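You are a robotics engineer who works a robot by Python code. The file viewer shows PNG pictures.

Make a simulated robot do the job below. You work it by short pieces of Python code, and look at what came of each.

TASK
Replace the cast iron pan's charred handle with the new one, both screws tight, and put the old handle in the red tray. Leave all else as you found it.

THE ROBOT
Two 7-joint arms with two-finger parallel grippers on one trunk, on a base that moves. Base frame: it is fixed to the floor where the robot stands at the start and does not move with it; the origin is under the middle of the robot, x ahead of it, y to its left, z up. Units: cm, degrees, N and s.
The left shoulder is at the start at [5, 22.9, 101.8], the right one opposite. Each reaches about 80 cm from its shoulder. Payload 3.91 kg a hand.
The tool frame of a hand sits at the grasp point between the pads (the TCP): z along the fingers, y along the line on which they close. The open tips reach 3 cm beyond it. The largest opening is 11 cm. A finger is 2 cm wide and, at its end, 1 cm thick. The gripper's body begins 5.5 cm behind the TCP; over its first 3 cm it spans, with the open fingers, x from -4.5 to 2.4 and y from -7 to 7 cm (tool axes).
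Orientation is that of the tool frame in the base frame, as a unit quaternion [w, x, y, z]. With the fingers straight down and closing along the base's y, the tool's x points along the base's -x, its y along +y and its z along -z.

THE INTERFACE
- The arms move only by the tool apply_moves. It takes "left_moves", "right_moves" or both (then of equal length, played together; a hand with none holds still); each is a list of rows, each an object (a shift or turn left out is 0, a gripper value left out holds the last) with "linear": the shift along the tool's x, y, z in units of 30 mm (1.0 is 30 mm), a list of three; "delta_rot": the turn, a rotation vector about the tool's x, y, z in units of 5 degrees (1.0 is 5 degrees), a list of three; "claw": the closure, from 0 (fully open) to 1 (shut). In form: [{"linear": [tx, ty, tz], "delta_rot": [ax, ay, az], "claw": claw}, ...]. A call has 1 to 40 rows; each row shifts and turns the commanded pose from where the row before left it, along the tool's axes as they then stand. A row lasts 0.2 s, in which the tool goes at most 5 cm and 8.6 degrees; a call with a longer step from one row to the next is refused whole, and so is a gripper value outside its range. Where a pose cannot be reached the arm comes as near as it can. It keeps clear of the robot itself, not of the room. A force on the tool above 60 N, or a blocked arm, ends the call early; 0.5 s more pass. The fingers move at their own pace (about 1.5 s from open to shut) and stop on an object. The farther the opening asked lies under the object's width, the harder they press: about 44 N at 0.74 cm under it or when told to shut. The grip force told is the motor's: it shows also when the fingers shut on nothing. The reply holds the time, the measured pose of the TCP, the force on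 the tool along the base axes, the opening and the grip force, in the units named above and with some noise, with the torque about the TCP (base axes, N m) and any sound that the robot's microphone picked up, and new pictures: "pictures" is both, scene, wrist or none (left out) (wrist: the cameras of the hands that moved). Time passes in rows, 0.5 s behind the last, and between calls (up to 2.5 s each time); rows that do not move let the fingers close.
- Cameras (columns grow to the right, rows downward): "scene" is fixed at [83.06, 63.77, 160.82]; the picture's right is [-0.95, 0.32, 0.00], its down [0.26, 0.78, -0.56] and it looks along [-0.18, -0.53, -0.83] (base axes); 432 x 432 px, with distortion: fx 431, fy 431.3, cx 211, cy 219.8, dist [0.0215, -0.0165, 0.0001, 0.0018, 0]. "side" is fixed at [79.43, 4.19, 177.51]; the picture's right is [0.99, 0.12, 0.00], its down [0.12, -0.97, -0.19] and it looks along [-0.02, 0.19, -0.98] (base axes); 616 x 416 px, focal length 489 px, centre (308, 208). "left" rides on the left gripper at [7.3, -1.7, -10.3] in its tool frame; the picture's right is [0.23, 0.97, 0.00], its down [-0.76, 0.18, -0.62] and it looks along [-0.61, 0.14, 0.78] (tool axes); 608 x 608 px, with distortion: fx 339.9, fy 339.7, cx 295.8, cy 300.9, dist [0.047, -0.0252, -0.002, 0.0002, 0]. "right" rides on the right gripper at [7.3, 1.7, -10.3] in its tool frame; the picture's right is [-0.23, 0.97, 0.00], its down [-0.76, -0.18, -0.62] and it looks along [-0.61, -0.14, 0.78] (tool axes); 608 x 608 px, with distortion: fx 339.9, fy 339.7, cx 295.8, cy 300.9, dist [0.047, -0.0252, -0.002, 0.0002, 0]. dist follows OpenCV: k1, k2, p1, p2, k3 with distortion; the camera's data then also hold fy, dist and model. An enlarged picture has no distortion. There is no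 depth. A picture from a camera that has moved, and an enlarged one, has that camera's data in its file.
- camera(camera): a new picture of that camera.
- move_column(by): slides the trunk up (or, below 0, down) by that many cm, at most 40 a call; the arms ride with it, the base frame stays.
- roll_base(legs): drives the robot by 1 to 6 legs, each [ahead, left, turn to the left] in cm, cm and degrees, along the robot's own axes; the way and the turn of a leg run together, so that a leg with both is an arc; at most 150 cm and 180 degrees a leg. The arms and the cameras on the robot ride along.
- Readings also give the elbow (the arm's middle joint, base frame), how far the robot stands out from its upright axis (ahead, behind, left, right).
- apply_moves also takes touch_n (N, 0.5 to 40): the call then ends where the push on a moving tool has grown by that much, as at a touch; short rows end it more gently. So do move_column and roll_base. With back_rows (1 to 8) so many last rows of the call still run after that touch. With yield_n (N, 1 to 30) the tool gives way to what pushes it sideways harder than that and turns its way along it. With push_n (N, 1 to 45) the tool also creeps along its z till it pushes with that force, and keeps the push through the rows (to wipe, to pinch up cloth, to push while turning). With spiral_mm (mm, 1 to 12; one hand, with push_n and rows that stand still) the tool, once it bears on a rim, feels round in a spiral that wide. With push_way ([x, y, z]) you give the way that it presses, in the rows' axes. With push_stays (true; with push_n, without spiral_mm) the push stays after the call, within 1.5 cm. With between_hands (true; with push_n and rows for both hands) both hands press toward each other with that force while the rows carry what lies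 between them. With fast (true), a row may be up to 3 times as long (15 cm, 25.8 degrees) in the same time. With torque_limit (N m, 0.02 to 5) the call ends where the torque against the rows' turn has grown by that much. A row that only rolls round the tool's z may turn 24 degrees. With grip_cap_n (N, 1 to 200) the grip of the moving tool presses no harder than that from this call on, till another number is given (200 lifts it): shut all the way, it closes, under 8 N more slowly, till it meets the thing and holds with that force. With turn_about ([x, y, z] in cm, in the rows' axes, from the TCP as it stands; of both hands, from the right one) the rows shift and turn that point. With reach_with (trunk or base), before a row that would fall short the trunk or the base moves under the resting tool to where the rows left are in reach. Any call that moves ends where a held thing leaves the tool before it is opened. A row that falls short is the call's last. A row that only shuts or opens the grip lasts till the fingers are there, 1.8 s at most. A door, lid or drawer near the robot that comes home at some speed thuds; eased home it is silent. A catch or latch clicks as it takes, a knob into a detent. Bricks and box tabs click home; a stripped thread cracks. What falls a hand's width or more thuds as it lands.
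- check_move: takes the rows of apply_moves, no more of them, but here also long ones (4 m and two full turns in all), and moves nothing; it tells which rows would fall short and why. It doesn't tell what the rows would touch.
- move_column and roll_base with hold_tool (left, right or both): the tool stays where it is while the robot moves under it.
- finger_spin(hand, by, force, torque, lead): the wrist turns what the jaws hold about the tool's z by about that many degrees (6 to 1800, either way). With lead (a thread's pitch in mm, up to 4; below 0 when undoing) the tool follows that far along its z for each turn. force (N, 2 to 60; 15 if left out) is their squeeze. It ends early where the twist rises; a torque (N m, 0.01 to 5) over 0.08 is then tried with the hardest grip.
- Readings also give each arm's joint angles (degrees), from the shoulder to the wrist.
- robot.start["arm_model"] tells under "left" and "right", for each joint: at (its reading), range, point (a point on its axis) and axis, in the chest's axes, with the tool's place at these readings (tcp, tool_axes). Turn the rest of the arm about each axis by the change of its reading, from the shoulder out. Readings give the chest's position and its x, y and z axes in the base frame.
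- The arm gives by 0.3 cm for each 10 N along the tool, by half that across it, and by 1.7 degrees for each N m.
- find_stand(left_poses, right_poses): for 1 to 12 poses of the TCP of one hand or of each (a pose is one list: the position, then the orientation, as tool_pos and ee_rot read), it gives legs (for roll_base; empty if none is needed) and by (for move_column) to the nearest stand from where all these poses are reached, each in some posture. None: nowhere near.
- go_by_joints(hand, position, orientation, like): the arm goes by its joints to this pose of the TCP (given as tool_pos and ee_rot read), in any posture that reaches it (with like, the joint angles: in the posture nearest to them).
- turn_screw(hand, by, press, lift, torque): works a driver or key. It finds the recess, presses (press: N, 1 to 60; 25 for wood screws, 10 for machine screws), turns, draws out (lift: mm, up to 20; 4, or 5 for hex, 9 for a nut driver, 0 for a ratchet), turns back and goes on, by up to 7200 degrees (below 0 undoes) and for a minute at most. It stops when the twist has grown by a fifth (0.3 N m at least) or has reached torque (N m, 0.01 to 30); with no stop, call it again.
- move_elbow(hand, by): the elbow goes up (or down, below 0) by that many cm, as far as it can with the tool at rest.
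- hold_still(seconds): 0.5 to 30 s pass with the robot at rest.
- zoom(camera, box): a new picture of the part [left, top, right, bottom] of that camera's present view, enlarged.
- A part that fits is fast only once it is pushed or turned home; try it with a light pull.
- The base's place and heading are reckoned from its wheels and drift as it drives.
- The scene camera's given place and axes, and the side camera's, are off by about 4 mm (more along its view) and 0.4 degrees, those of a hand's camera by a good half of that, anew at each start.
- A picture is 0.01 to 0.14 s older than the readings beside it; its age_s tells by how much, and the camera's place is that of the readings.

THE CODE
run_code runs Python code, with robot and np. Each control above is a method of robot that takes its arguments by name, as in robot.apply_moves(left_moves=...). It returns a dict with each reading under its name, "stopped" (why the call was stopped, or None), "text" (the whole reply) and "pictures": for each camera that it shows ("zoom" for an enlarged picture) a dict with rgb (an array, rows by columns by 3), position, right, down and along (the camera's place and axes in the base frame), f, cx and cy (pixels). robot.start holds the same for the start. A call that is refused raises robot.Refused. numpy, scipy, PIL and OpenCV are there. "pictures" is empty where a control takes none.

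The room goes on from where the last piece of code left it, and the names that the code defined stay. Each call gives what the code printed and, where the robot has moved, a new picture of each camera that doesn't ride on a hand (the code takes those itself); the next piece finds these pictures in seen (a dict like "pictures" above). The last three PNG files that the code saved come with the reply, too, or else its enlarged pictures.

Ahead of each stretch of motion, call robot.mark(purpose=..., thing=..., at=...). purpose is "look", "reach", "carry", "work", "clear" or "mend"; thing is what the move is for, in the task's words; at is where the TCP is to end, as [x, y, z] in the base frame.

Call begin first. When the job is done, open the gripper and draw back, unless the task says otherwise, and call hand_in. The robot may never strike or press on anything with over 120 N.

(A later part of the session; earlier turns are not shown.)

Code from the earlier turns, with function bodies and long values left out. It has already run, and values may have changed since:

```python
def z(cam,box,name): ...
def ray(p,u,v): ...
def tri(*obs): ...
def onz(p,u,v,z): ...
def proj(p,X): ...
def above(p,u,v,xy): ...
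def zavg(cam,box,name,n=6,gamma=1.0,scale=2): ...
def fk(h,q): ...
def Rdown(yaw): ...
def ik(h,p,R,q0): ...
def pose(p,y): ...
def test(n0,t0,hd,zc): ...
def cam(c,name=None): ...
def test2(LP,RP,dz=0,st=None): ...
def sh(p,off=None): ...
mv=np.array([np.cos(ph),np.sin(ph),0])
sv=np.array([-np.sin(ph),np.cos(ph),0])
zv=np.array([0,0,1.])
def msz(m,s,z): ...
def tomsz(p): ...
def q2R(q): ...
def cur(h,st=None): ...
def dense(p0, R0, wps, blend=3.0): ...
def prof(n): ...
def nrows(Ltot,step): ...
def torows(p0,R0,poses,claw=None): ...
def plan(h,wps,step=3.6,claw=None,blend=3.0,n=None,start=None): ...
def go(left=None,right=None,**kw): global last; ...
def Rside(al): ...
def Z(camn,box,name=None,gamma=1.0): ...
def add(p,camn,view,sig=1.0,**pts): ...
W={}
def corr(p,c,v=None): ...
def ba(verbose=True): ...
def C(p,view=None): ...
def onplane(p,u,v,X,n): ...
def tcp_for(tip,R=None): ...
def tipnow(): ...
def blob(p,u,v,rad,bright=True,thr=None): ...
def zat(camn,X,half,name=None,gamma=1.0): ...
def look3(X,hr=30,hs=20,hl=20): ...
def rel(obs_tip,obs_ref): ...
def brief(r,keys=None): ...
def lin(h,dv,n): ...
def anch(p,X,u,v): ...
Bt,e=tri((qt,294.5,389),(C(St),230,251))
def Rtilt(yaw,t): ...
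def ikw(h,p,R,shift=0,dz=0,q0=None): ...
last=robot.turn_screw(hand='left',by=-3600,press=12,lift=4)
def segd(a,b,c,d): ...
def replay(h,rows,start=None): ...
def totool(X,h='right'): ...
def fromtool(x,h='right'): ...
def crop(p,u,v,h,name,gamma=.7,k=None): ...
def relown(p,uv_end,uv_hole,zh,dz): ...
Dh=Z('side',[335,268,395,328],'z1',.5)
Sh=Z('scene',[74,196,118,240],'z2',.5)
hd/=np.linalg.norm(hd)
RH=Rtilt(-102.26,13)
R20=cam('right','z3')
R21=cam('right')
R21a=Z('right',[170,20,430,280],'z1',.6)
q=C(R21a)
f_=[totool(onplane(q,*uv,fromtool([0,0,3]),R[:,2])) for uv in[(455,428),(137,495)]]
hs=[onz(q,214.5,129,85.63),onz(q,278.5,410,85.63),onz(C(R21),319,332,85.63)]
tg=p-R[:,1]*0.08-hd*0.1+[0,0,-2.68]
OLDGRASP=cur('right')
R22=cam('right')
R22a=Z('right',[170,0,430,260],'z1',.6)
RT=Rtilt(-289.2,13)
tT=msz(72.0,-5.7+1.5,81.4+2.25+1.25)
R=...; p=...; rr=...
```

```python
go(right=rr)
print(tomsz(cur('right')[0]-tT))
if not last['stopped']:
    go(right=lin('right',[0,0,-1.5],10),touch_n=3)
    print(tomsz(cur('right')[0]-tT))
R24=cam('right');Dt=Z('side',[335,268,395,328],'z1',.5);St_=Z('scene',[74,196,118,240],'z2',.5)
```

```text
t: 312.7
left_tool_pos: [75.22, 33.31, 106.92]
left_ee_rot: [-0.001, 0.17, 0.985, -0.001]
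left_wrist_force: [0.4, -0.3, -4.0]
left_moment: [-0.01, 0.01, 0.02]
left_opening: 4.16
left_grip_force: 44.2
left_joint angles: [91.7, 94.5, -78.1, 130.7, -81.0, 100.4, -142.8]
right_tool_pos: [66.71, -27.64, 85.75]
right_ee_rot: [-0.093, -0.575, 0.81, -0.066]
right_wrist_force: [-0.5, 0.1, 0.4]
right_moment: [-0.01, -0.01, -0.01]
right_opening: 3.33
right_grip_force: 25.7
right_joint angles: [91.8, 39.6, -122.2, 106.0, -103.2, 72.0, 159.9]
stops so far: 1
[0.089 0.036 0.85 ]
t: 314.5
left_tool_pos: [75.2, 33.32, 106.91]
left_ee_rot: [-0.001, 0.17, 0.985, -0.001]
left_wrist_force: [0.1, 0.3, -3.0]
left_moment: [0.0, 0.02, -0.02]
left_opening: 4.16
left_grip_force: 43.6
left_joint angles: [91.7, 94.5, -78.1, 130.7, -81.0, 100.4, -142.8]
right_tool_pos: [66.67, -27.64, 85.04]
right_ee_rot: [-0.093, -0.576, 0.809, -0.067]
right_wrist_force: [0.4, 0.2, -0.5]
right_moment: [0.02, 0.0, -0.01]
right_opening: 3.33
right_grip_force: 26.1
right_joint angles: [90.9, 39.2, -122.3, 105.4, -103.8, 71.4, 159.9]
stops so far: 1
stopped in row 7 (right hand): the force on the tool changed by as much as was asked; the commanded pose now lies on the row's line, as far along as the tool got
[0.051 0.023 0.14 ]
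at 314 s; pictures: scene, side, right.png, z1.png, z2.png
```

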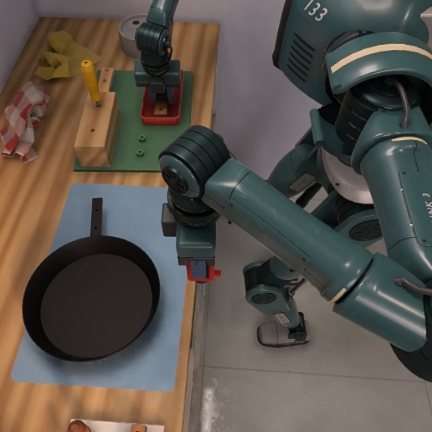

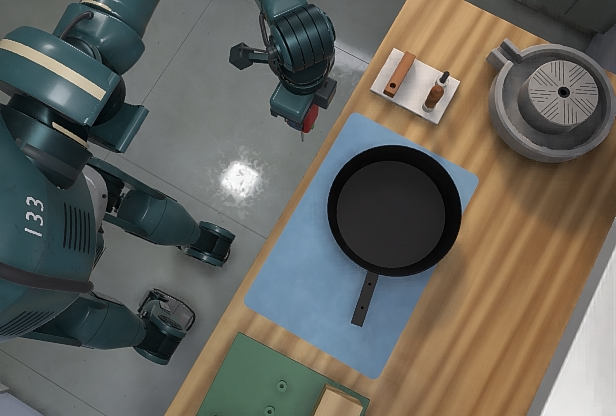

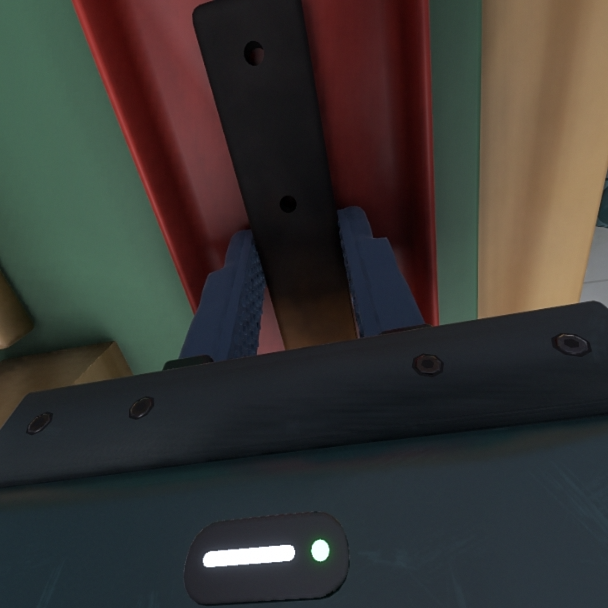

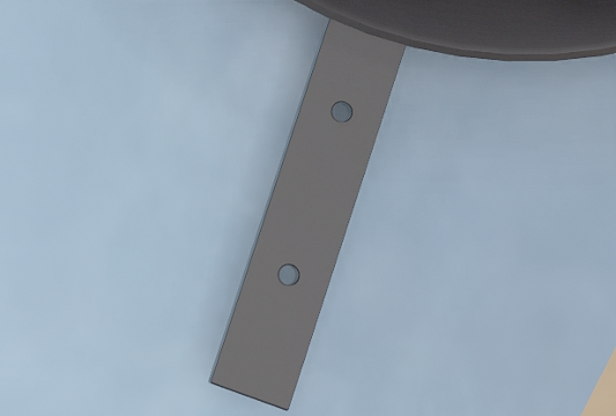

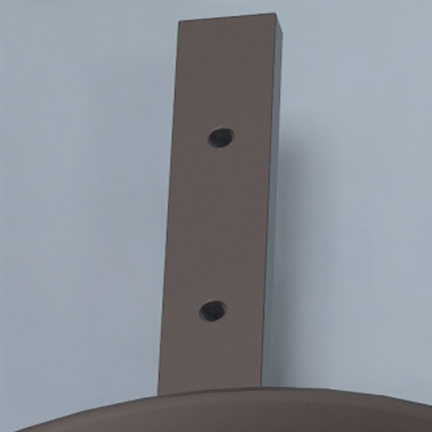

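```python
oB=onz(C(R22a),276,470,85.63);oA=onz(C(R22a),198,126,85.63);po,Ro=OLDGRASP
tBo,tAo=Ro.T@(oB-po),Ro.T@(oA-po);print(tBo,tAo,(oB-po)@hd)
R20['cam']='right';b_=onz(C(R20),291.5,131.5,83.8);a_=onz(C(R20),302,250,83.8);print(tomsz(b_),tomsz(a_),np.linalg.norm(a_-b_))
nd=(a_-b_)/np.linalg.norm(a_-b_);yn=np.degrees(np.arctan2(nd[1],nd[0]))-180;print(yn)
for nm,a2,b2 in [('tA',(342,111.5),(212.5,310.5)),('tB',(288.5,274.5),(220.5,138))]:
    X,e=tri((C(Dt),*a2),(C(St_),*b2));W[nm]=X;print(nm,tomsz(X),e)
for nm,a2,b2 in [('hA',(344,109),(205.5,284.5)),('hB',(290.5,274.5),(213.5,110.5))]:
    X,e=tri((C(Dh),*a2),(C(Sh),*b2));W[nm]=X;print(nm,tomsz(X),e)
RN=Rtilt(-289.4,13);tN=(b_-nd*((oB-po)@hd))*[1,1,0]+[0,0,84.72];print(tomsz(tN))
p,R=cur('right')
rr=plan('right',[(p+[0,0,6],R),(tN+[0,0,6.3],RN),(tN+[0,0,2.7],RN)],step=3.2,blend=3)
print(len(rr),robot.check_move(right_moves=rr)['text'])
robot.mark(purpose='clear',thing='charred handle',at=[float(x) for x in p])
go(right=[{'claw':1-4.9/11}])
robot.mark(purpose='reach',thing='new handle',at=[float(x) for x in tN])
go(right=rr);print(tomsz(cur('right')[0]-tN))
R25=cam('right');R25['cam']='right';R25a=Z('right',[170,20,430,280],'z1',.8)
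```

```text
[2.133 0.08  1.78 ] [6.604 0.089 2.821] 2.4807705366980115
[ 88.586 -11.315  83.8  ] [ 88.593 -15.887  83.8  ] 4.572071299433938
-289.1072745711099
tA [83.107 38.122 84.613] [0.014, 0.014]
tB [83.652 33.554 84.604] [0.022, 0.022]
hA [83.032 38.117 85.623] [0.012, 0.012]
hB [83.591 33.535 85.618] [0.013, 0.013]
[88.582 -8.834 84.72 ]
12 every row is in reach
t: 315.0
left_tool_pos: [75.21, 33.31, 106.92]
left_ee_rot: [-0.001, 0.17, 0.985, -0.001]
left_wrist_force: [-0.1, -0.4, -3.0]
left_mean force: [0.04, 0.01, -2.91]
left_moment: [0.0, 0.0, -0.03]
left_opening: 4.16
left_grip_force: 43.7
left_joint angles: [91.7, 94.5, -78.1, 130.7, -81.0, 100.4, -142.8]
right_tool_pos: [66.68, -27.64, 85.03]
right_ee_rot: [-0.093, -0.576, 0.809, -0.067]
right_wrist_force: [0.8, 0.2, -0.1]
right_mean force: [-0.13, -0.29, -0.3]
right_moment: [0.01, 0.04, -0.02]
right_opening: 4.95
right_grip_force: 0.1
right_joint angles: [90.9, 39.2, -122.3, 105.4, -103.8, 71.4, 159.9]
stops so far: 1
t: 317.8
left_tool_pos: [75.21, 33.31, 106.91]
left_ee_rot: [-0.001, 0.17, 0.985, -0.001]
left_wrist_force: [0.4, -0.5, -2.5]
left_moment: [0.02, 0.03, -0.01]
left_opening: 4.16
left_grip_force: 44.0
left_joint angles: [91.7, 94.5, -78.2, 130.7, -81.0, 100.4, -142.8]
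right_tool_pos: [80.68, -37.48, 87.3]
right_ee_rot: [-0.092, -0.574, 0.811, -0.064]
right_wrist_force: [-0.6, 0.8, 0.1]
right_moment: [0.01, -0.03, 0.0]
right_opening: 4.95
right_grip_force: 0.0
right_joint angles: [87.4, 26.8, -115.3, 59.8, -89.6, 73.3, 125.0]
stops so far: 1
[-0.063 -0.028  2.58 ]
at 318 s; pictures: scene, side, right.png, z1.png
```

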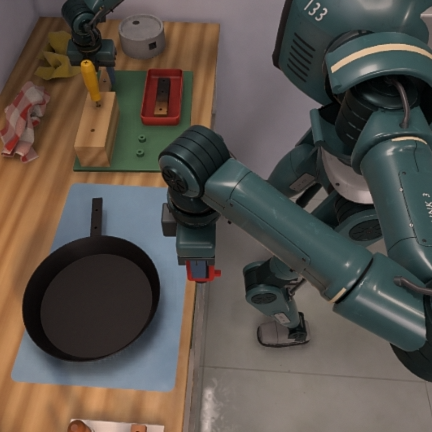

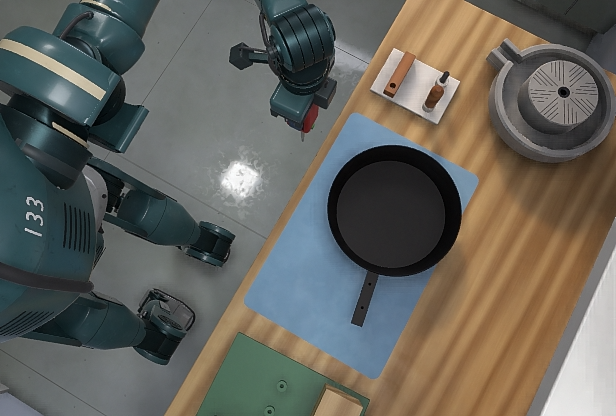

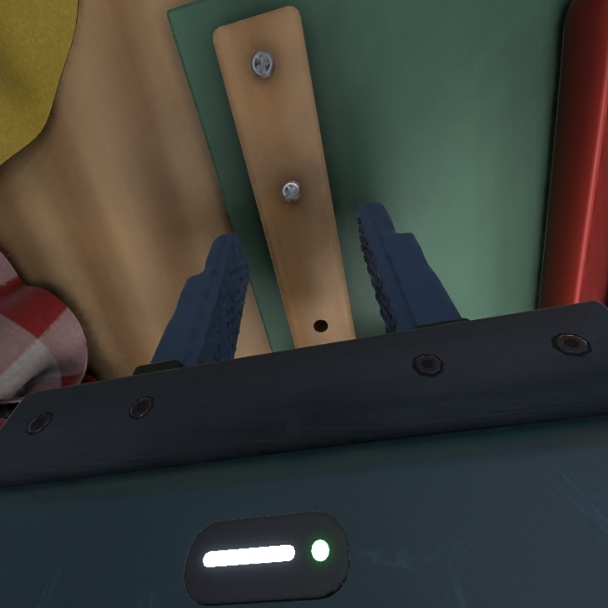

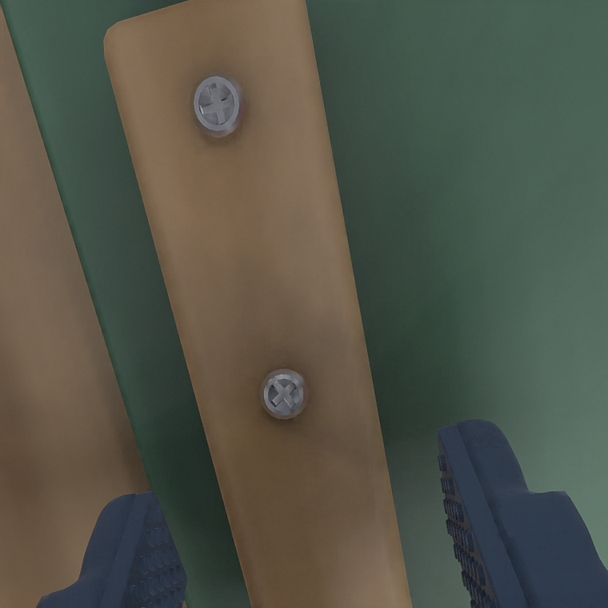

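```python
p,R=cur('right');q=C(R25a)
for zt in(83.3,83.45,83.6):
    hs=[onz(q,216.5,103,zt+.41),onz(q,283,395,zt+.41),onz(C(R25),320.5,326,zt)]
    print(zt,[totool(h_) for h_ in hs],np.linalg.norm((hs[0]-hs[2])[:2]),np.linalg.norm((hs[0]-hs[1])[:2]),(hs[1]-p)@nd)
hs=[onz(q,216.5,103,83.86),onz(q,283,395,83.86)]
tg=p+nd*((hs[1]-p)@nd-2.48)+R[:,1]*(totool(hs[1])[1]-0.03);tg[2]=84.72;print(tomsz(tg-p))
go(right=plan('right',[(tg,R)],step=0.5),touch_n=4)
if not last['stopped']: go(right=[{'claw':1.0}])
NEWGRASP=cur('right');print(tomsz(NEWGRASP[0]-tg))
R26=cam('right');R26['cam']='right';R26a=Z('right',[170,0,430,260],'z1',.8)
```

```text
83.3 [array([6.098, 0.12 , 5.076]), array([1.63 , 0.122, 4.055]), array([-5.297,  0.037,  2.893])] 11.595119599058473 4.583637121497193 2.4911938115319514
83.45 [array([6.106, 0.134, 4.924]), array([1.682, 0.137, 3.913]), array([-5.18 ,  0.051,  2.766])] 11.482970018154534 4.53838569543395 2.510162816350196
83.6 [array([6.114, 0.148, 4.772]), array([1.734, 0.151, 3.771]), array([-5.062,  0.066,  2.639])] 11.370820449385933 4.493134269370718 2.5291318211684364
[-0.107 -0.03  -2.58 ]
t: 320.0
left_tool_pos: [75.21, 33.31, 106.92]
left_ee_rot: [-0.001, 0.17, 0.985, -0.001]
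left_wrist_force: [-0.8, 0.1, -2.7]
left_moment: [0.0, 0.0, 0.0]
left_opening: 4.16
left_grip_force: 43.5
left_joint angles: [91.7, 94.5, -78.2, 130.7, -81.0, 100.4, -142.8]
right_tool_pos: [80.78, -37.36, 84.89]
right_ee_rot: [-0.092, -0.574, 0.811, -0.064]
right_wrist_force: [-0.4, 0.1, -0.5]
right_moment: [0.01, 0.0, 0.02]
right_opening: 4.95
right_grip_force: 0.1
right_joint angles: [84.4, 25.6, -115.5, 57.3, -90.3, 71.0, 124.6]
stops so far: 1
t: 321.5
left_tool_pos: [75.21, 33.31, 106.92]
left_ee_rot: [-0.001, 0.17, 0.985, -0.001]
left_wrist_force: [-0.1, -0.8, -3.2]
left_mean force: [0.11, -0.07, -3.17]
left_moment: [-0.02, -0.01, 0.02]
left_opening: 4.16
left_grip_force: 44.1
left_joint angles: [91.7, 94.5, -78.1, 130.7, -81.0, 100.4, -142.8]
right_tool_pos: [80.8, -37.38, 84.89]
right_ee_rot: [-0.09, -0.573, 0.812, -0.062]
right_wrist_force: [-0.3, -0.8, 0.9]
right_mean force: [-0.02, 0.03, 0.05]
right_moment: [-0.03, -0.02, -0.01]
right_opening: 3.35
right_grip_force: 26.1
right_joint angles: [84.4, 25.8, -115.3, 57.2, -90.1, 70.8, 124.3]
stops so far: 1
[0.187 0.164 0.17 ]
at 322 s; pictures: scene, side, right.png, z1.png
```

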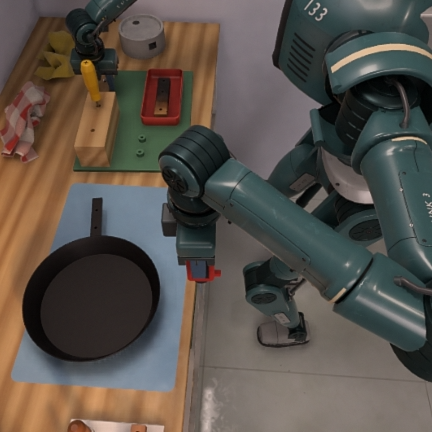

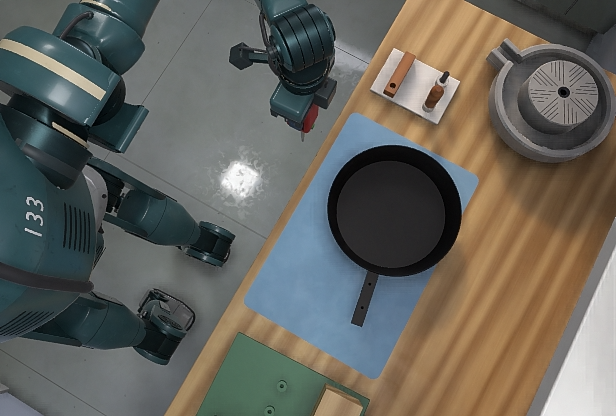

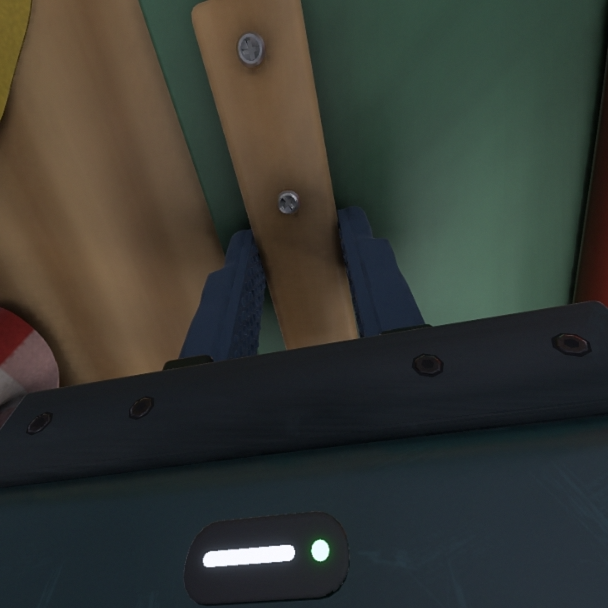

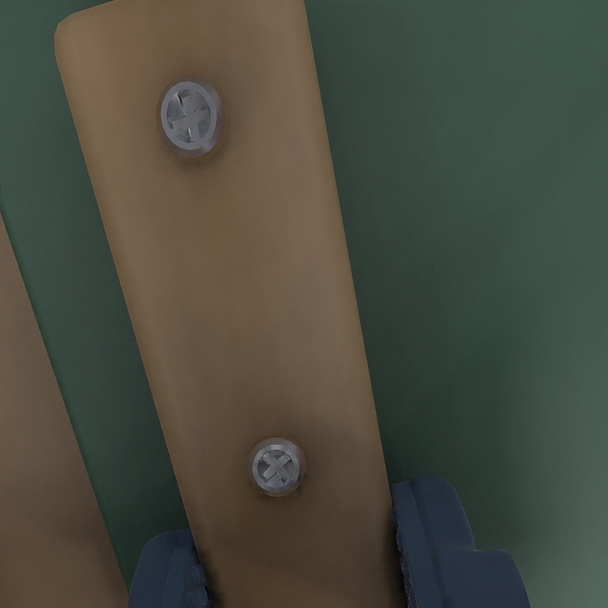

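```python
p,R=cur('right');tP=OLDGRASP[0]-mv*0.05
rr=plan('right',[(p+[0,0,6.5],R),(msz(78,-8,93),Rtilt(-270,13)),(msz(72.5,0,94),Rtilt(-230,13)),(msz(73.5,17,95),Rtilt(-165,13)),(msz(82,30,94.5),Rtilt(-110,13)),(tP+[0,0,4.5],RH),(tP+[0,0,2.0],RH)],step=4.1,blend=4)
c=robot.check_move(right_moves=rr)['text'];print(len(rr),c)
Y=W['Ytop'];mn=99
for b_,Rb2 in replay('right',rr):
    pts=[b_+Rb2@np.array(x) for x in([8.2,1.7,4],[8.2,-1.7,4],[-6.3,1.7,1],[-6.3,-1.7,1],[-4.5,7,-7],[-4.5,-7,-7],[2.4,7,-7],[2.4,-7,-7],[-4.5,0,-7],[-4.5,0,-14])]
    dd=min(np.linalg.norm((x-Y)[:2]) for x in pts);mn=min(mn,dd)
print('nearest to yellow axis',mn)
if 'every row' in c and mn>3.5:
    robot.mark(purpose='carry',thing='new handle',at=[float(x) for x in tP])
    go(right=rr);print(tomsz(cur('right')[0]-tP))
    R27=cam('right');R27['cam']='right';R27a=Z('right',[170,0,430,260]);S27=Z('scene',[74,196,118,240],'z2',.5);D27=Z('side',[335,268,395,328],'z1',.7)
```

```text
29 every row is in reach
nearest to yellow axis 5.186850115514592
t: 327.7
left_tool_pos: [75.21, 33.31, 106.92]
left_ee_rot: [-0.001, 0.17, 0.985, -0.001]
left_wrist_force: [-0.1, -0.1, -2.9]
left_moment: [0.03, 0.02, -0.01]
left_opening: 4.16
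left_grip_force: 44.0
left_joint angles: [91.7, 94.5, -78.1, 130.7, -81.0, 100.4, -142.8]
right_tool_pos: [89.16, 1.76, 88.65]
right_ee_rot: [-0.071, 0.774, 0.623, 0.089]
right_wrist_force: [0.3, -0.4, -0.2]
right_moment: [0.01, 0.01, 0.01]
right_opening: 3.35
right_grip_force: 26.0
right_joint angles: [79.9, -13.6, -102.0, 38.6, -79.1, 67.1, -47.3]
stops so far: 1
[-0.177 -0.016  1.77 ]
at 328 s; pictures: scene, side, right.png, z2.png, z1.png
```

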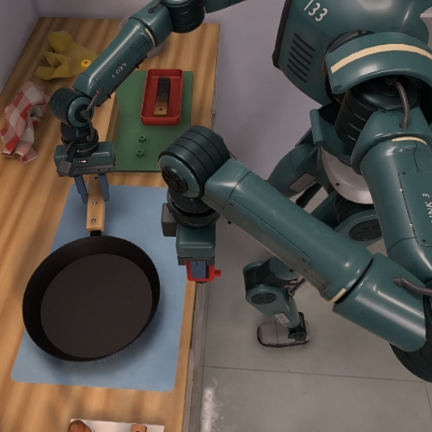

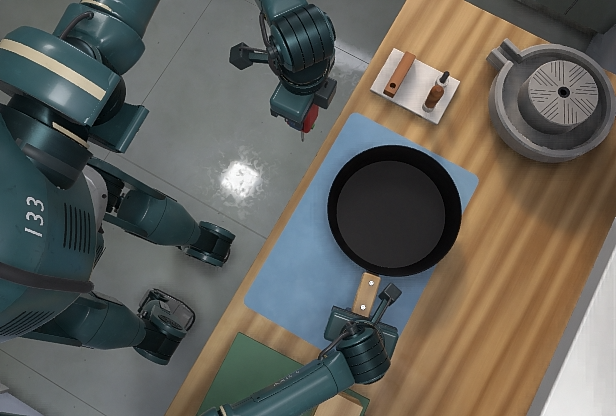

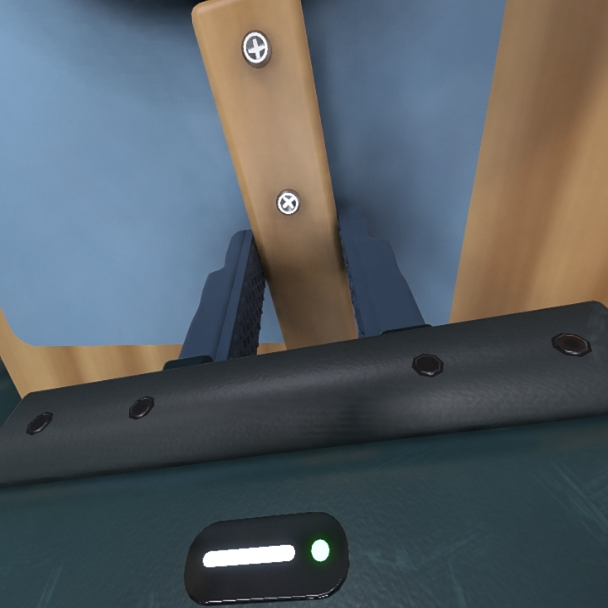

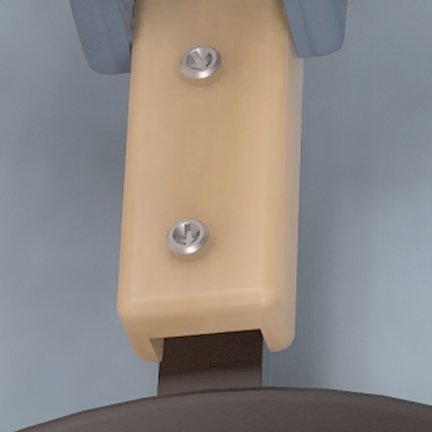

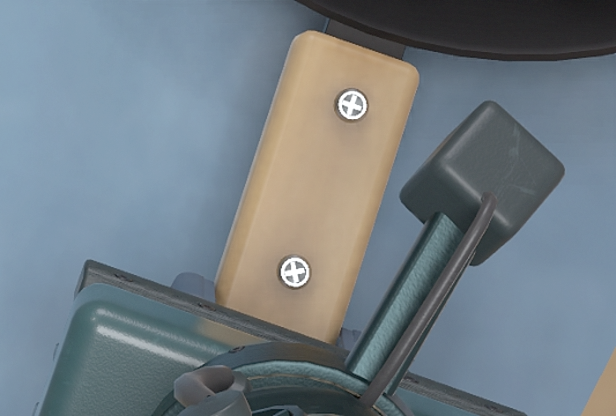

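```python
hn=np.cross(hd,zv)
def hl(v):return np.array([v@hn,v@hd,v[2]])
def heads(Dp,Sp,dA,dB,sA,sB):
    out=[]
    for nm,d_,s_ in(('tA',dA,sA),('tB',dB,sB)):
        uv=blob(Dp,*d_,19,thr=225);X,e=tri((C(Dp),*uv),(C(Sp),*s_));print(nm,np.round(uv,1),'across,along,up',hl(X-W[nm]),e);out.append(X)
    return out
hh=heads(D27,S27,(352,104),(294,272),(186.5,233),(200,59))
def play(Rp):
    out=[]
    for X,uv in((oA,(200,115)),(oB,(276,467))):
        uv=blob(Rp,*uv,45,thr=200);q=C(R22a);v=hl(onz(q,*uv,85.63+.41)-X);print('play',np.round(uv,1),v);out.append(v)
    return out
pl=play(R27a)
```

```text
tA [352.  104.7] across,along,up [-0.121  0.025  2.994] [0.005, 0.005]
tB [294.4 271.6] across,along,up [-0.199  0.038  2.959] [0.003, 0.003]
play [200.7 112.9] [0.12  0.045 0.41 ]
play [275.7 467.9] [0.051 0.097 0.41 ]
at 328 s; pictures: none, as the robot has not moved
```

```python
p0,R=cur('right')
go(right=lin('right',hn*0.17-hd*0.02+[0,0,-0.15],2)+lin('right',[0,0,-0.7],5),touch_n=3)
print(hl(cur('right')[0]-p0))
R28a=Z('right',[170,0,430,260]);S28=Z('scene',[74,196,118,240],'z2',.5);D28=Z('side',[335,268,395,328],'z1',.7)
```

```text
t: 329.5
left_tool_pos: [75.21, 33.31, 106.91]
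left_ee_rot: [-0.001, 0.17, 0.985, -0.001]
left_wrist_force: [0.2, 0.1, -3.0]
left_moment: [0.0, -0.01, 0.01]
left_opening: 4.16
left_grip_force: 43.9
left_joint angles: [91.7, 94.5, -78.1, 130.7, -81.0, 100.4, -142.8]
right_tool_pos: [89.36, 1.68, 87.72]
right_ee_rot: [-0.071, 0.774, 0.623, 0.089]
right_wrist_force: [0.0, 0.2, -0.2]
right_moment: [-0.02, -0.01, -0.02]
right_opening: 3.35
right_grip_force: 25.6
right_joint angles: [78.7, -14.7, -102.1, 36.0, -79.1, 66.7, -48.9]
stops so far: 1
[ 0.212 -0.036 -0.93 ]
at 330 s; pictures: scene, side, z2.png, z1.png
```

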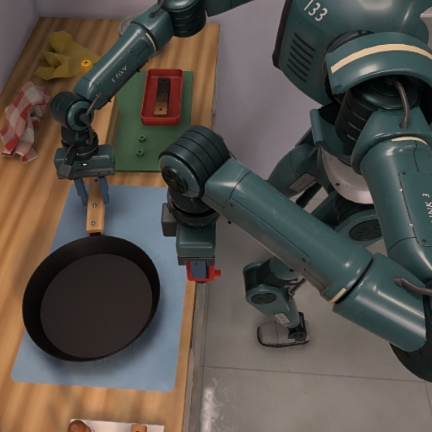

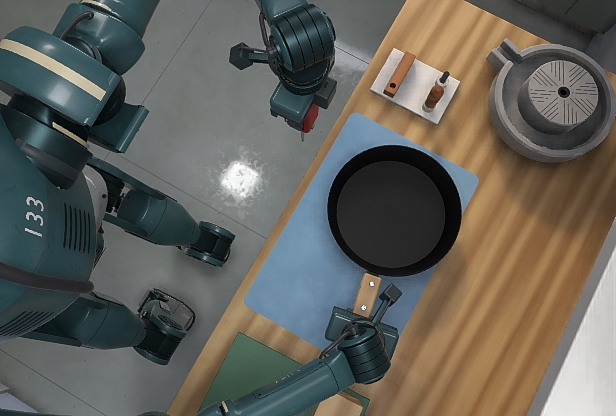

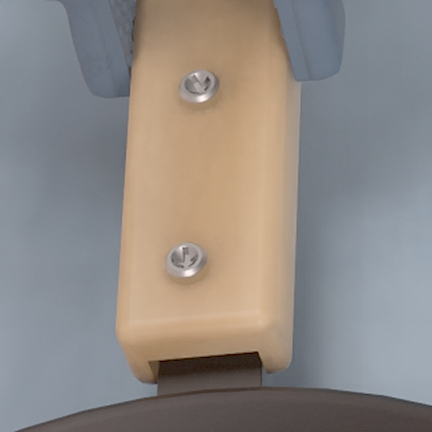

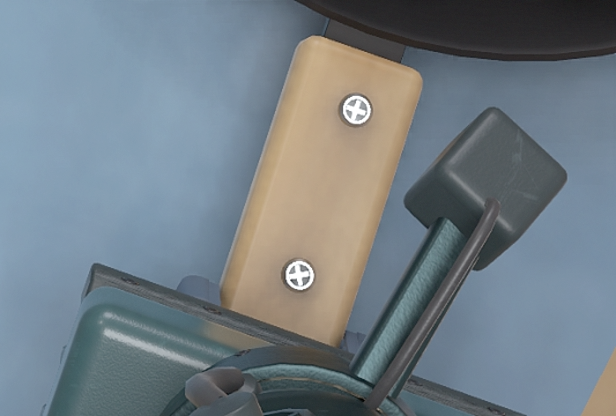

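```python
hh=heads(D28,S28,(356,109),(299,274),(185.5,257),(199,83));pl=play(R28a)
```

```text
tA [356.2 109.3] across,along,up [0.108 0.017 2.113] [0.001, 0.001]
tB [299.4 274.9] across,along,up [0.029 0.023 2.093] [0.008, 0.008]
play [200.9 112.9] [0.121 0.044 0.41 ]
play [275.7 468. ] [0.05  0.096 0.41 ]
at 330 s; pictures: none, as the robot has not moved
```

```python
p0,R=cur('right')
go(right=lin('right',-hn*0.06+[0,0,-0.1],1)+lin('right',[0,0,-0.9],10),touch_n=3)
print(hl(cur('right')[0]-p0))
R29a=Z('right',[170,0,430,260],'z3',.8);S29=Z('scene',[74,196,118,240],'z2',.5);D29=Z('side',[335,268,395,328],'z1',.7)
```

```text
t: 330.8
left_tool_pos: [75.22, 33.31, 106.91]
left_ee_rot: [-0.002, 0.17, 0.985, -0.001]
left_wrist_force: [0.5, -0.2, -3.4]
left_moment: [0.0, 0.0, -0.01]
left_opening: 4.16
left_grip_force: 43.7
left_joint angles: [91.7, 94.5, -78.1, 130.7, -81.0, 100.4, -142.8]
right_tool_pos: [89.28, 1.58, 87.58]
right_ee_rot: [-0.068, 0.773, 0.625, 0.087]
right_wrist_force: [-0.2, -0.8, -1.4]
right_moment: [-0.02, 0.03, -0.02]
right_opening: 3.35
right_grip_force: 25.5
right_joint angles: [78.5, -15.0, -102.2, 35.5, -79.3, 66.8, -49.1]
stops so far: 1
stopped in row 4 (right hand): the force on the tool changed by as much as was asked; the commanded pose now lies on the row's line, as far along as the tool got
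[-0.057 -0.115 -0.14 ]
at 331 s; pictures: scene, side, z3.png, z2.png, z1.png
```

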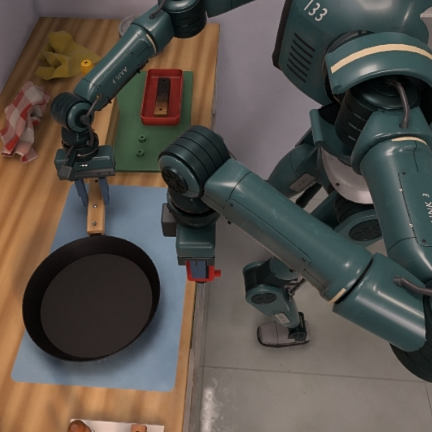

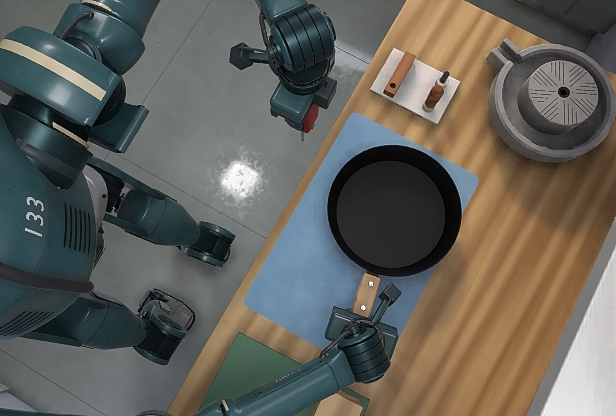

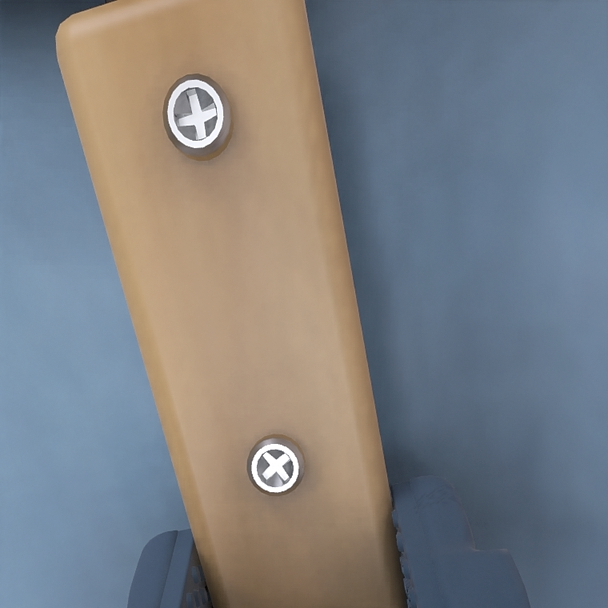

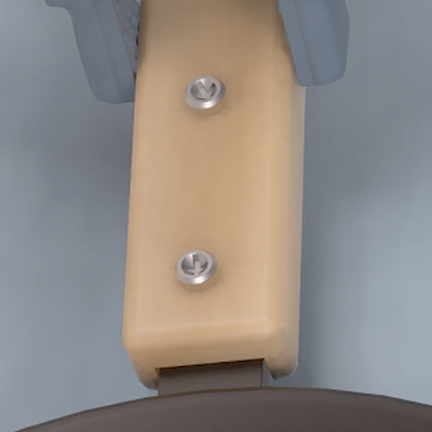

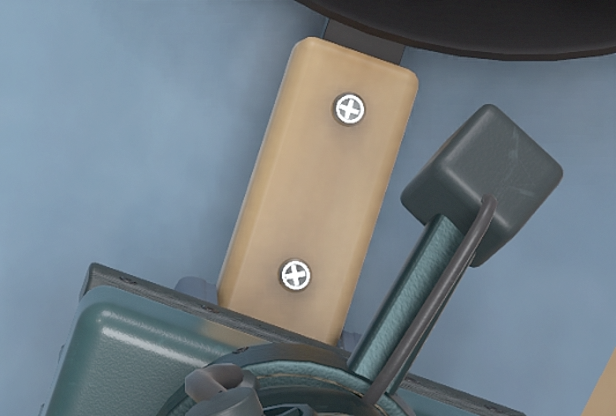

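```python
hh=heads(D29,S29,(349,108),(295,274),(195.5,264),(204.5,89.5));pl=play(R29a)
a=Z('scene',[76,210,116,250],'z2',.5);L29=zat('left',Bt+hd*2.3,45,'z3',.7)
```

```text
tA [349.7 108.4] across,along,up [-0.031  0.004  1.804] [0.001, 0.001]
tB [295.4 274.8] across,along,up [-0.034 -0.     1.814] [0.0, 0.0]
play [195.  113.4] [0.046 0.057 0.41 ]
play [274.7 467.7] [0.037 0.103 0.41 ]
at 331 s; pictures: z2.png, z3.png
```

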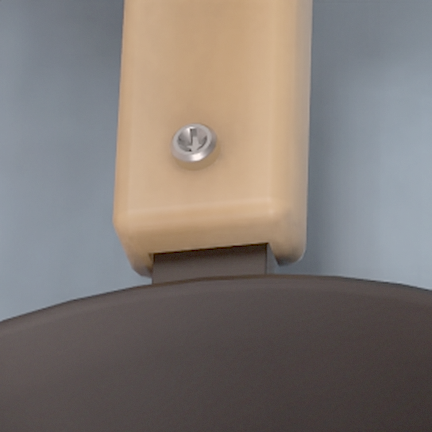

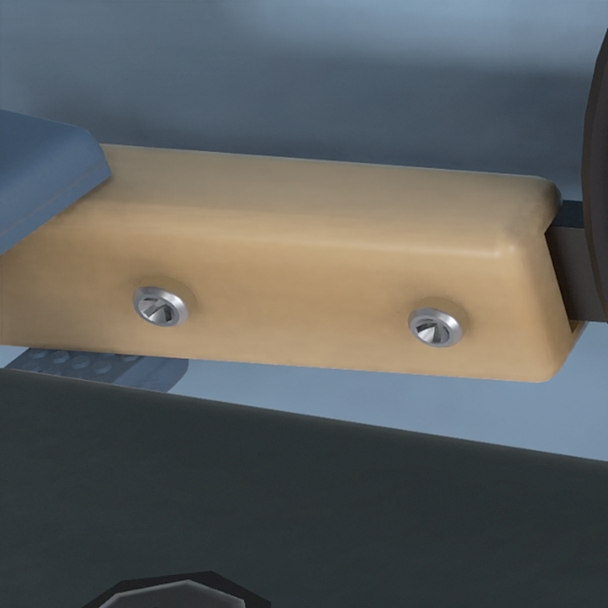

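```python
p0,R=cur('right')
go(right=lin('right',hn*0.02+[0,0,-0.6],8),touch_n=4)
print(hl(cur('right')[0]-p0))
R30a=Z('right',[170,0,430,260]);S30=Z('scene',[74,196,118,240],'z2',.5);D30=Z('side',[335,268,395,328],'z1',.7);L30=zat('left',Bt+hd*2.3,45,'z3',.7)
```

```text
t: 332.6
left_tool_pos: [75.2, 33.31, 106.92]
left_ee_rot: [-0.001, 0.17, 0.985, -0.001]
left_wrist_force: [-0.3, -0.5, -2.5]
left_moment: [0.01, 0.0, -0.01]
left_opening: 4.16
left_grip_force: 44.1
left_joint angles: [91.7, 94.5, -78.1, 130.7, -81.0, 100.4, -142.8]
right_tool_pos: [89.28, 1.81, 87.15]
right_ee_rot: [-0.069, 0.774, 0.624, 0.089]
right_wrist_force: [0.9, -1.4, 3.0]
right_moment: [0.04, 0.01, -0.09]
right_opening: 3.35
right_grip_force: 26.0
right_joint angles: [78.0, -15.1, -102.4, 35.2, -79.4, 66.3, -49.2]
stops so far: 1
[-0.049  0.225 -0.43 ]
at 333 s; pictures: scene, side, z2.png, z1.png, z3.png
```

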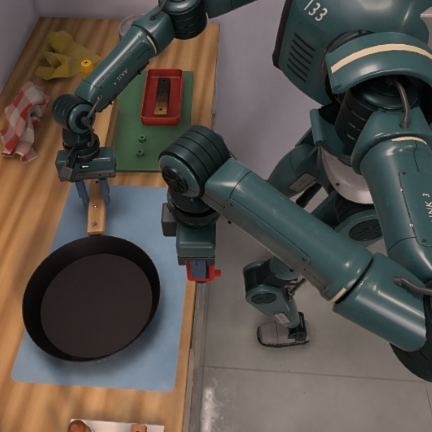

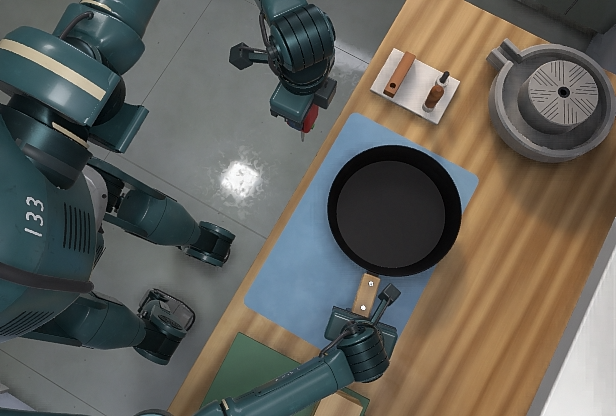

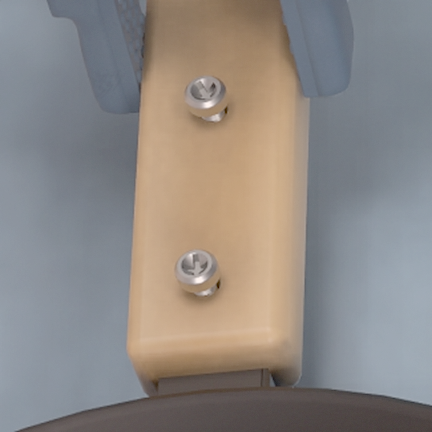

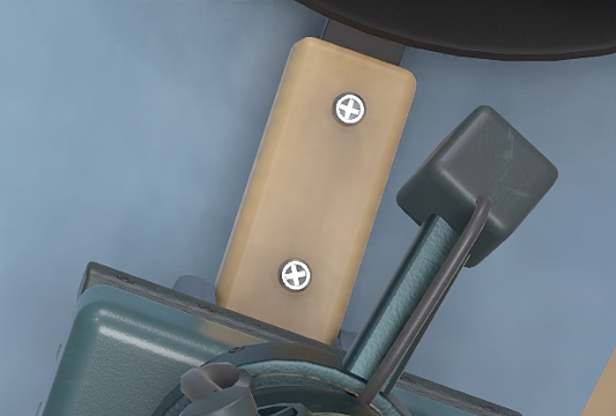

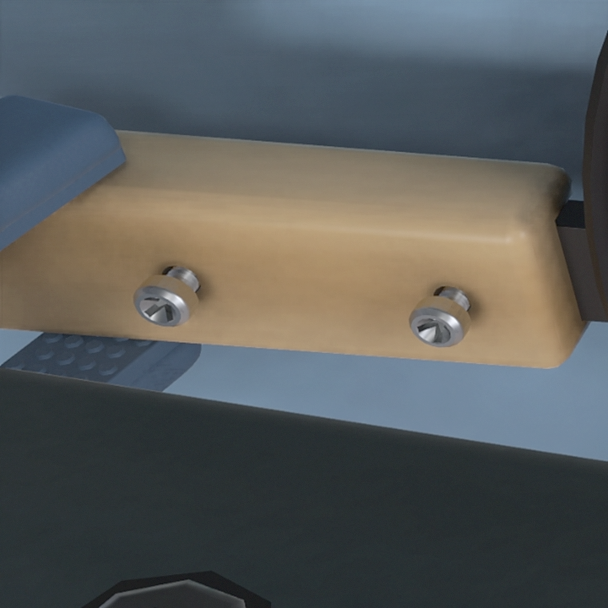

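```python
hh=heads(D30,S30,(349,108),(295,274),(195.5,264),(204.5,89.5))
def cross_angle(p,X,r0=0.13,r1=0.24):
    from scipy.ndimage import map_coordinates
    g=p['rgb'].astype(float).mean(2);A=np.radians(np.arange(0,360,3));v=np.zeros(len(A))
    for r_ in np.linspace(r0,r1,4):
        uv=np.array([proj(p,X+r_*np.array([np.cos(a),np.sin(a),0])) for a in A]);v+=map_coordinates(g,[uv[:,1],uv[:,0]],order=1)
    c=(v*np.exp(4j*A)).sum();return np.degrees(np.angle(c))/4,abs(c)/len(A)/4
for uv,X in(((349,108),hh[0]),((295,274),hh[1])):
    uv=blob(D30,*uv,19,thr=225);print(cross_angle(C(D30),onz(C(D30),*uv,X[2])))
Lb=Z('left',[278,125,318,165]);Lbc=crop(Lb,283,370,100,'z1',.6)
Db=zat('side',tipnow(),10,'z2',.7)
```

```text
tA [349.7 108.4] across,along,up [-0.031  0.004  1.804] [0.001, 0.001]
tB [295.3 274.8] across,along,up [-0.035 -0.     1.814] [0.0, 0.0]
(np.float64(-11.789652369905793), np.float64(28.639298399594285))
(np.float64(17.138303225519884), np.float64(40.32204796020674))
at 333 s; pictures: z1.png, z2.png
```

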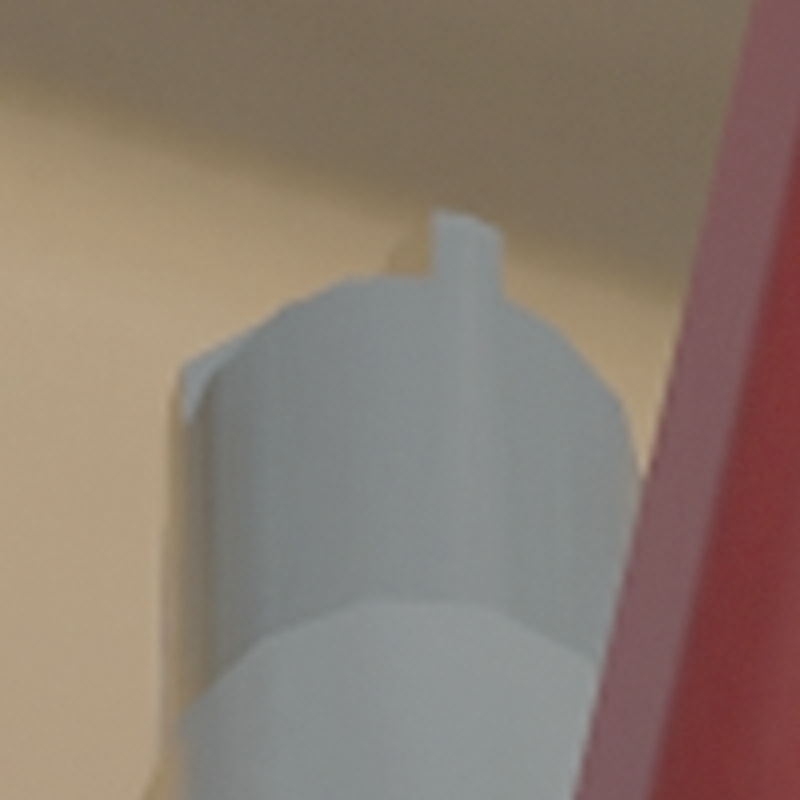

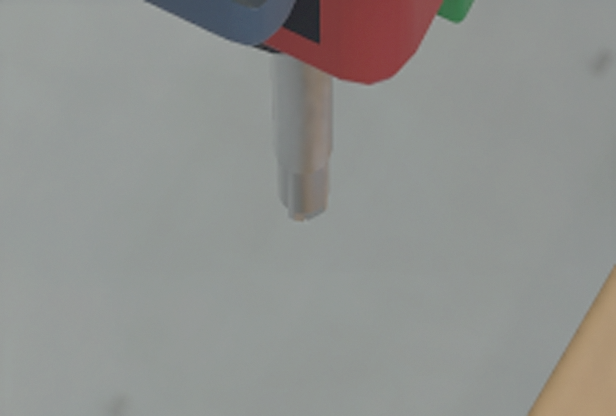

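```python
HA_,HB_=hh
p,R=cur('right')
RyB=Rdown(18.4);tDB=tcp_for(HB_-mv*0.08+sv*0.04+[0,0,1.2],RyB)
rr=plan('right',[(p+[0,0,7],R),(msz(75,16,97),Rtilt(-107,40)),(msz(73,-4,97),Rside(20))],step=3.8,blend=5)
ll=[{}]*5+plan('left',[(tDB+[0,0,3],RyB),(tDB,RyB)],step=3.2,blend=2)
n=max(len(ll),len(rr));c=robot.check_move(left_moves=ll+[{}]*(n-len(ll)),right_moves=rr+[{}]*(n-len(rr)))['text'];print(len(ll),len(rr),c)
print(min(np.linalg.norm((a_-b_)[:2]) for (a_,_),(b_,_) in zip(replay('left',ll+[{}]*(n-len(ll))),replay('right',rr+[{}]*(n-len(rr))))))
if 'every row' in c:
    robot.mark(purpose='clear',thing='new handle',at=[float(x) for x in msz(73,-4,97)])
    go(right=[{'claw':1-6/11}])
    robot.mark(purpose='reach',thing='outer handle screw',at=[float(x) for x in tDB])
    for r_ in rr[3:]:r_['claw']=0.0
    go(left=ll,right=rr)
    print(tomsz(tipnow()-HB_))
    Ra_=zat('right',HB_+[0,0,.6],20,'z1',.7);Sa_=Z('scene',[74,192,118,236],'z2',.6);La_=Z('left',[278,125,318,165],'z3',.6)
```

```text
20 15 every row is in reach
34.5035708296982
t: 333.4
left_tool_pos: [75.21, 33.31, 106.92]
left_ee_rot: [-0.001, 0.17, 0.985, -0.001]
left_wrist_force: [-0.6, -1.1, -2.9]
left_mean force: [0.04, -0.24, -3.16]
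left_moment: [0.03, 0.03, -0.03]
left_opening: 4.16
left_grip_force: 43.9
left_joint angles: [91.7, 94.5, -78.1, 130.7, -81.0, 100.4, -142.8]
right_tool_pos: [89.27, 1.75, 86.97]
right_ee_rot: [-0.069, 0.774, 0.624, 0.089]
right_wrist_force: [-0.4, 0.3, -0.5]
right_mean force: [0.49, 0.45, 0.64]
right_moment: [-0.02, -0.02, 0.01]
right_opening: 6.04
right_grip_force: 0.0
right_joint angles: [77.8, -15.2, -102.4, 34.9, -79.5, 66.2, -49.4]
stops so far: 1
t: 337.9
left_tool_pos: [90.08, 4.06, 105.04]
left_ee_rot: [0.002, -0.16, 0.987, 0.001]
left_wrist_force: [1.1, 0.2, -3.1]
left_moment: [-0.03, -0.01, -0.03]
left_opening: 4.16
left_grip_force: 44.1
left_joint angles: [90.4, 30.8, -83.1, 82.1, -91.0, 97.1, -90.6]
right_tool_pos: [67.62, -28.01, 97.0]
right_ee_rot: [-0.332, 0.667, 0.476, 0.467]
right_wrist_force: [-0.3, 0.0, 0.2]
right_moment: [0.01, 0.02, 0.04]
right_opening: 10.95
right_grip_force: 0.0
right_joint angles: [52.9, 68.1, -72.3, 93.8, -29.2, 61.6, -97.9]
stops so far: 1
[0.034 0.089 1.193]
at 338 s; pictures: scene, side, z1.png, z2.png, z3.png
```

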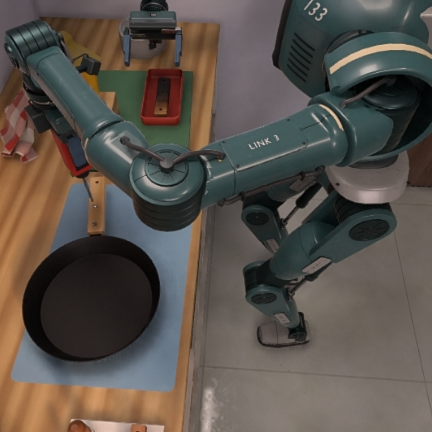

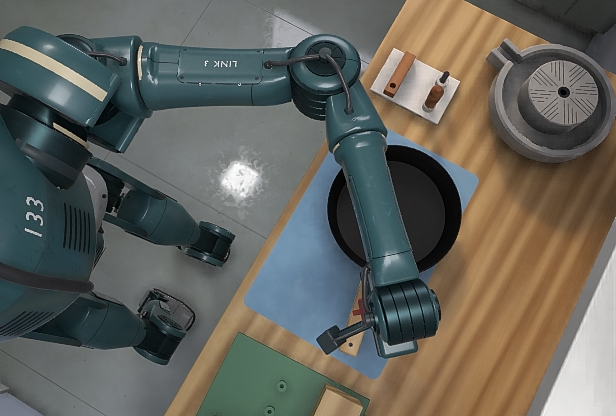

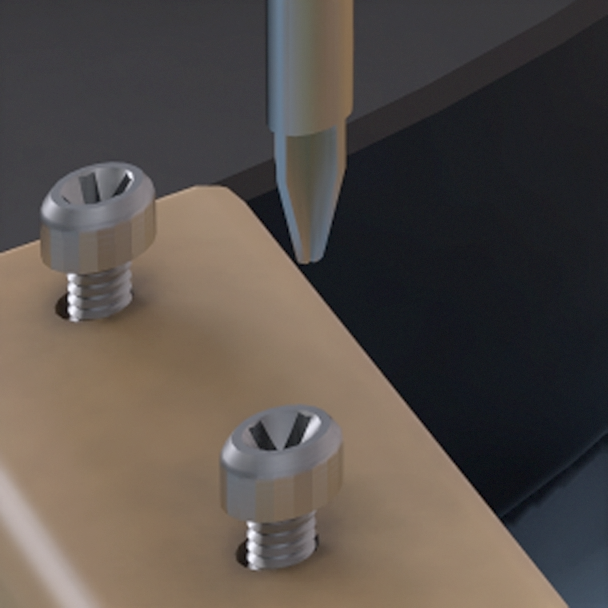

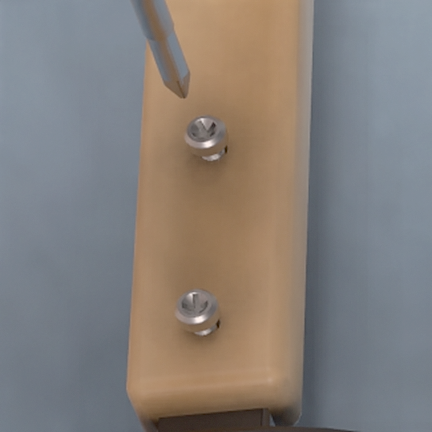

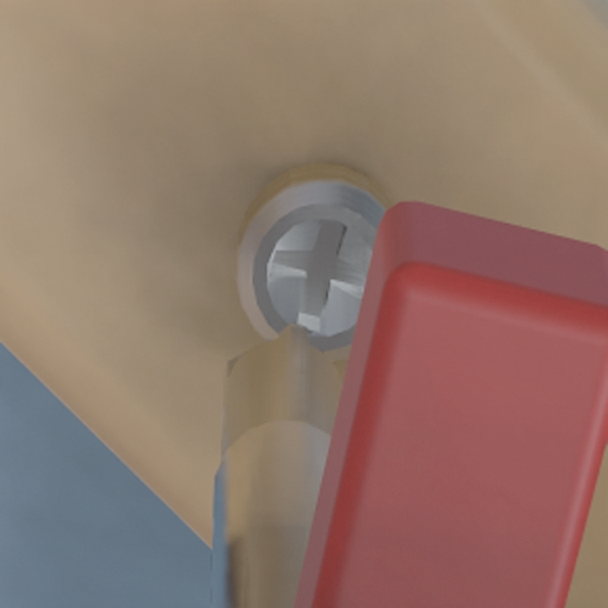

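```python
d=rel([(Ra_,309,261),(Sa_,184,96.5),(La_,284,353)],[(Ra_,283,431),(Sa_,205,128.5),(La_,320,278)])
p0,R=cur('left')
go(left=lin('left',-d*[1,1,0]+[0,0,-0.35],1)+lin('left',[0,0,-(d[2]-0.35-0.45)],2))
print(tomsz(cur('left')[0]-p0))
Ra_=zat('right',HB_+[0,0,.6],20,'z1',.7);Sa_=Z('scene',[74,192,118,236],'z2',.6);La_=Z('left',[278,125,318,165],'z3',.6)
```

```text
tip [83.737 33.571 87.415] [0.138, 0.16, 0.14] ref [83.539 33.626 86.316] [0.134, 0.152, 0.148] rel [ 0.198 -0.055  1.099]
t: 338.8
left_tool_pos: [89.95, 4.08, 104.34]
left_ee_rot: [0.002, -0.16, 0.987, 0.001]
left_wrist_force: [-0.2, -0.6, -3.9]
left_moment: [-0.01, -0.02, -0.02]
left_opening: 4.16
left_grip_force: 44.0
left_joint angles: [89.8, 31.2, -83.4, 82.9, -91.3, 96.6, -90.3]
right_tool_pos: [67.61, -28.01, 97.0]
right_ee_rot: [-0.332, 0.667, 0.476, 0.467]
right_wrist_force: [0.3, -0.2, 0.0]
right_moment: [0.02, -0.01, -0.02]
right_opening: 10.95
right_grip_force: 0.1
right_joint angles: [52.9, 68.1, -72.3, 93.8, -29.2, 61.6, -97.9]
stops so far: 1
[-0.129 -0.024 -0.7  ]
at 339 s; pictures: scene, side, z1.png, z2.png, z3.png
```

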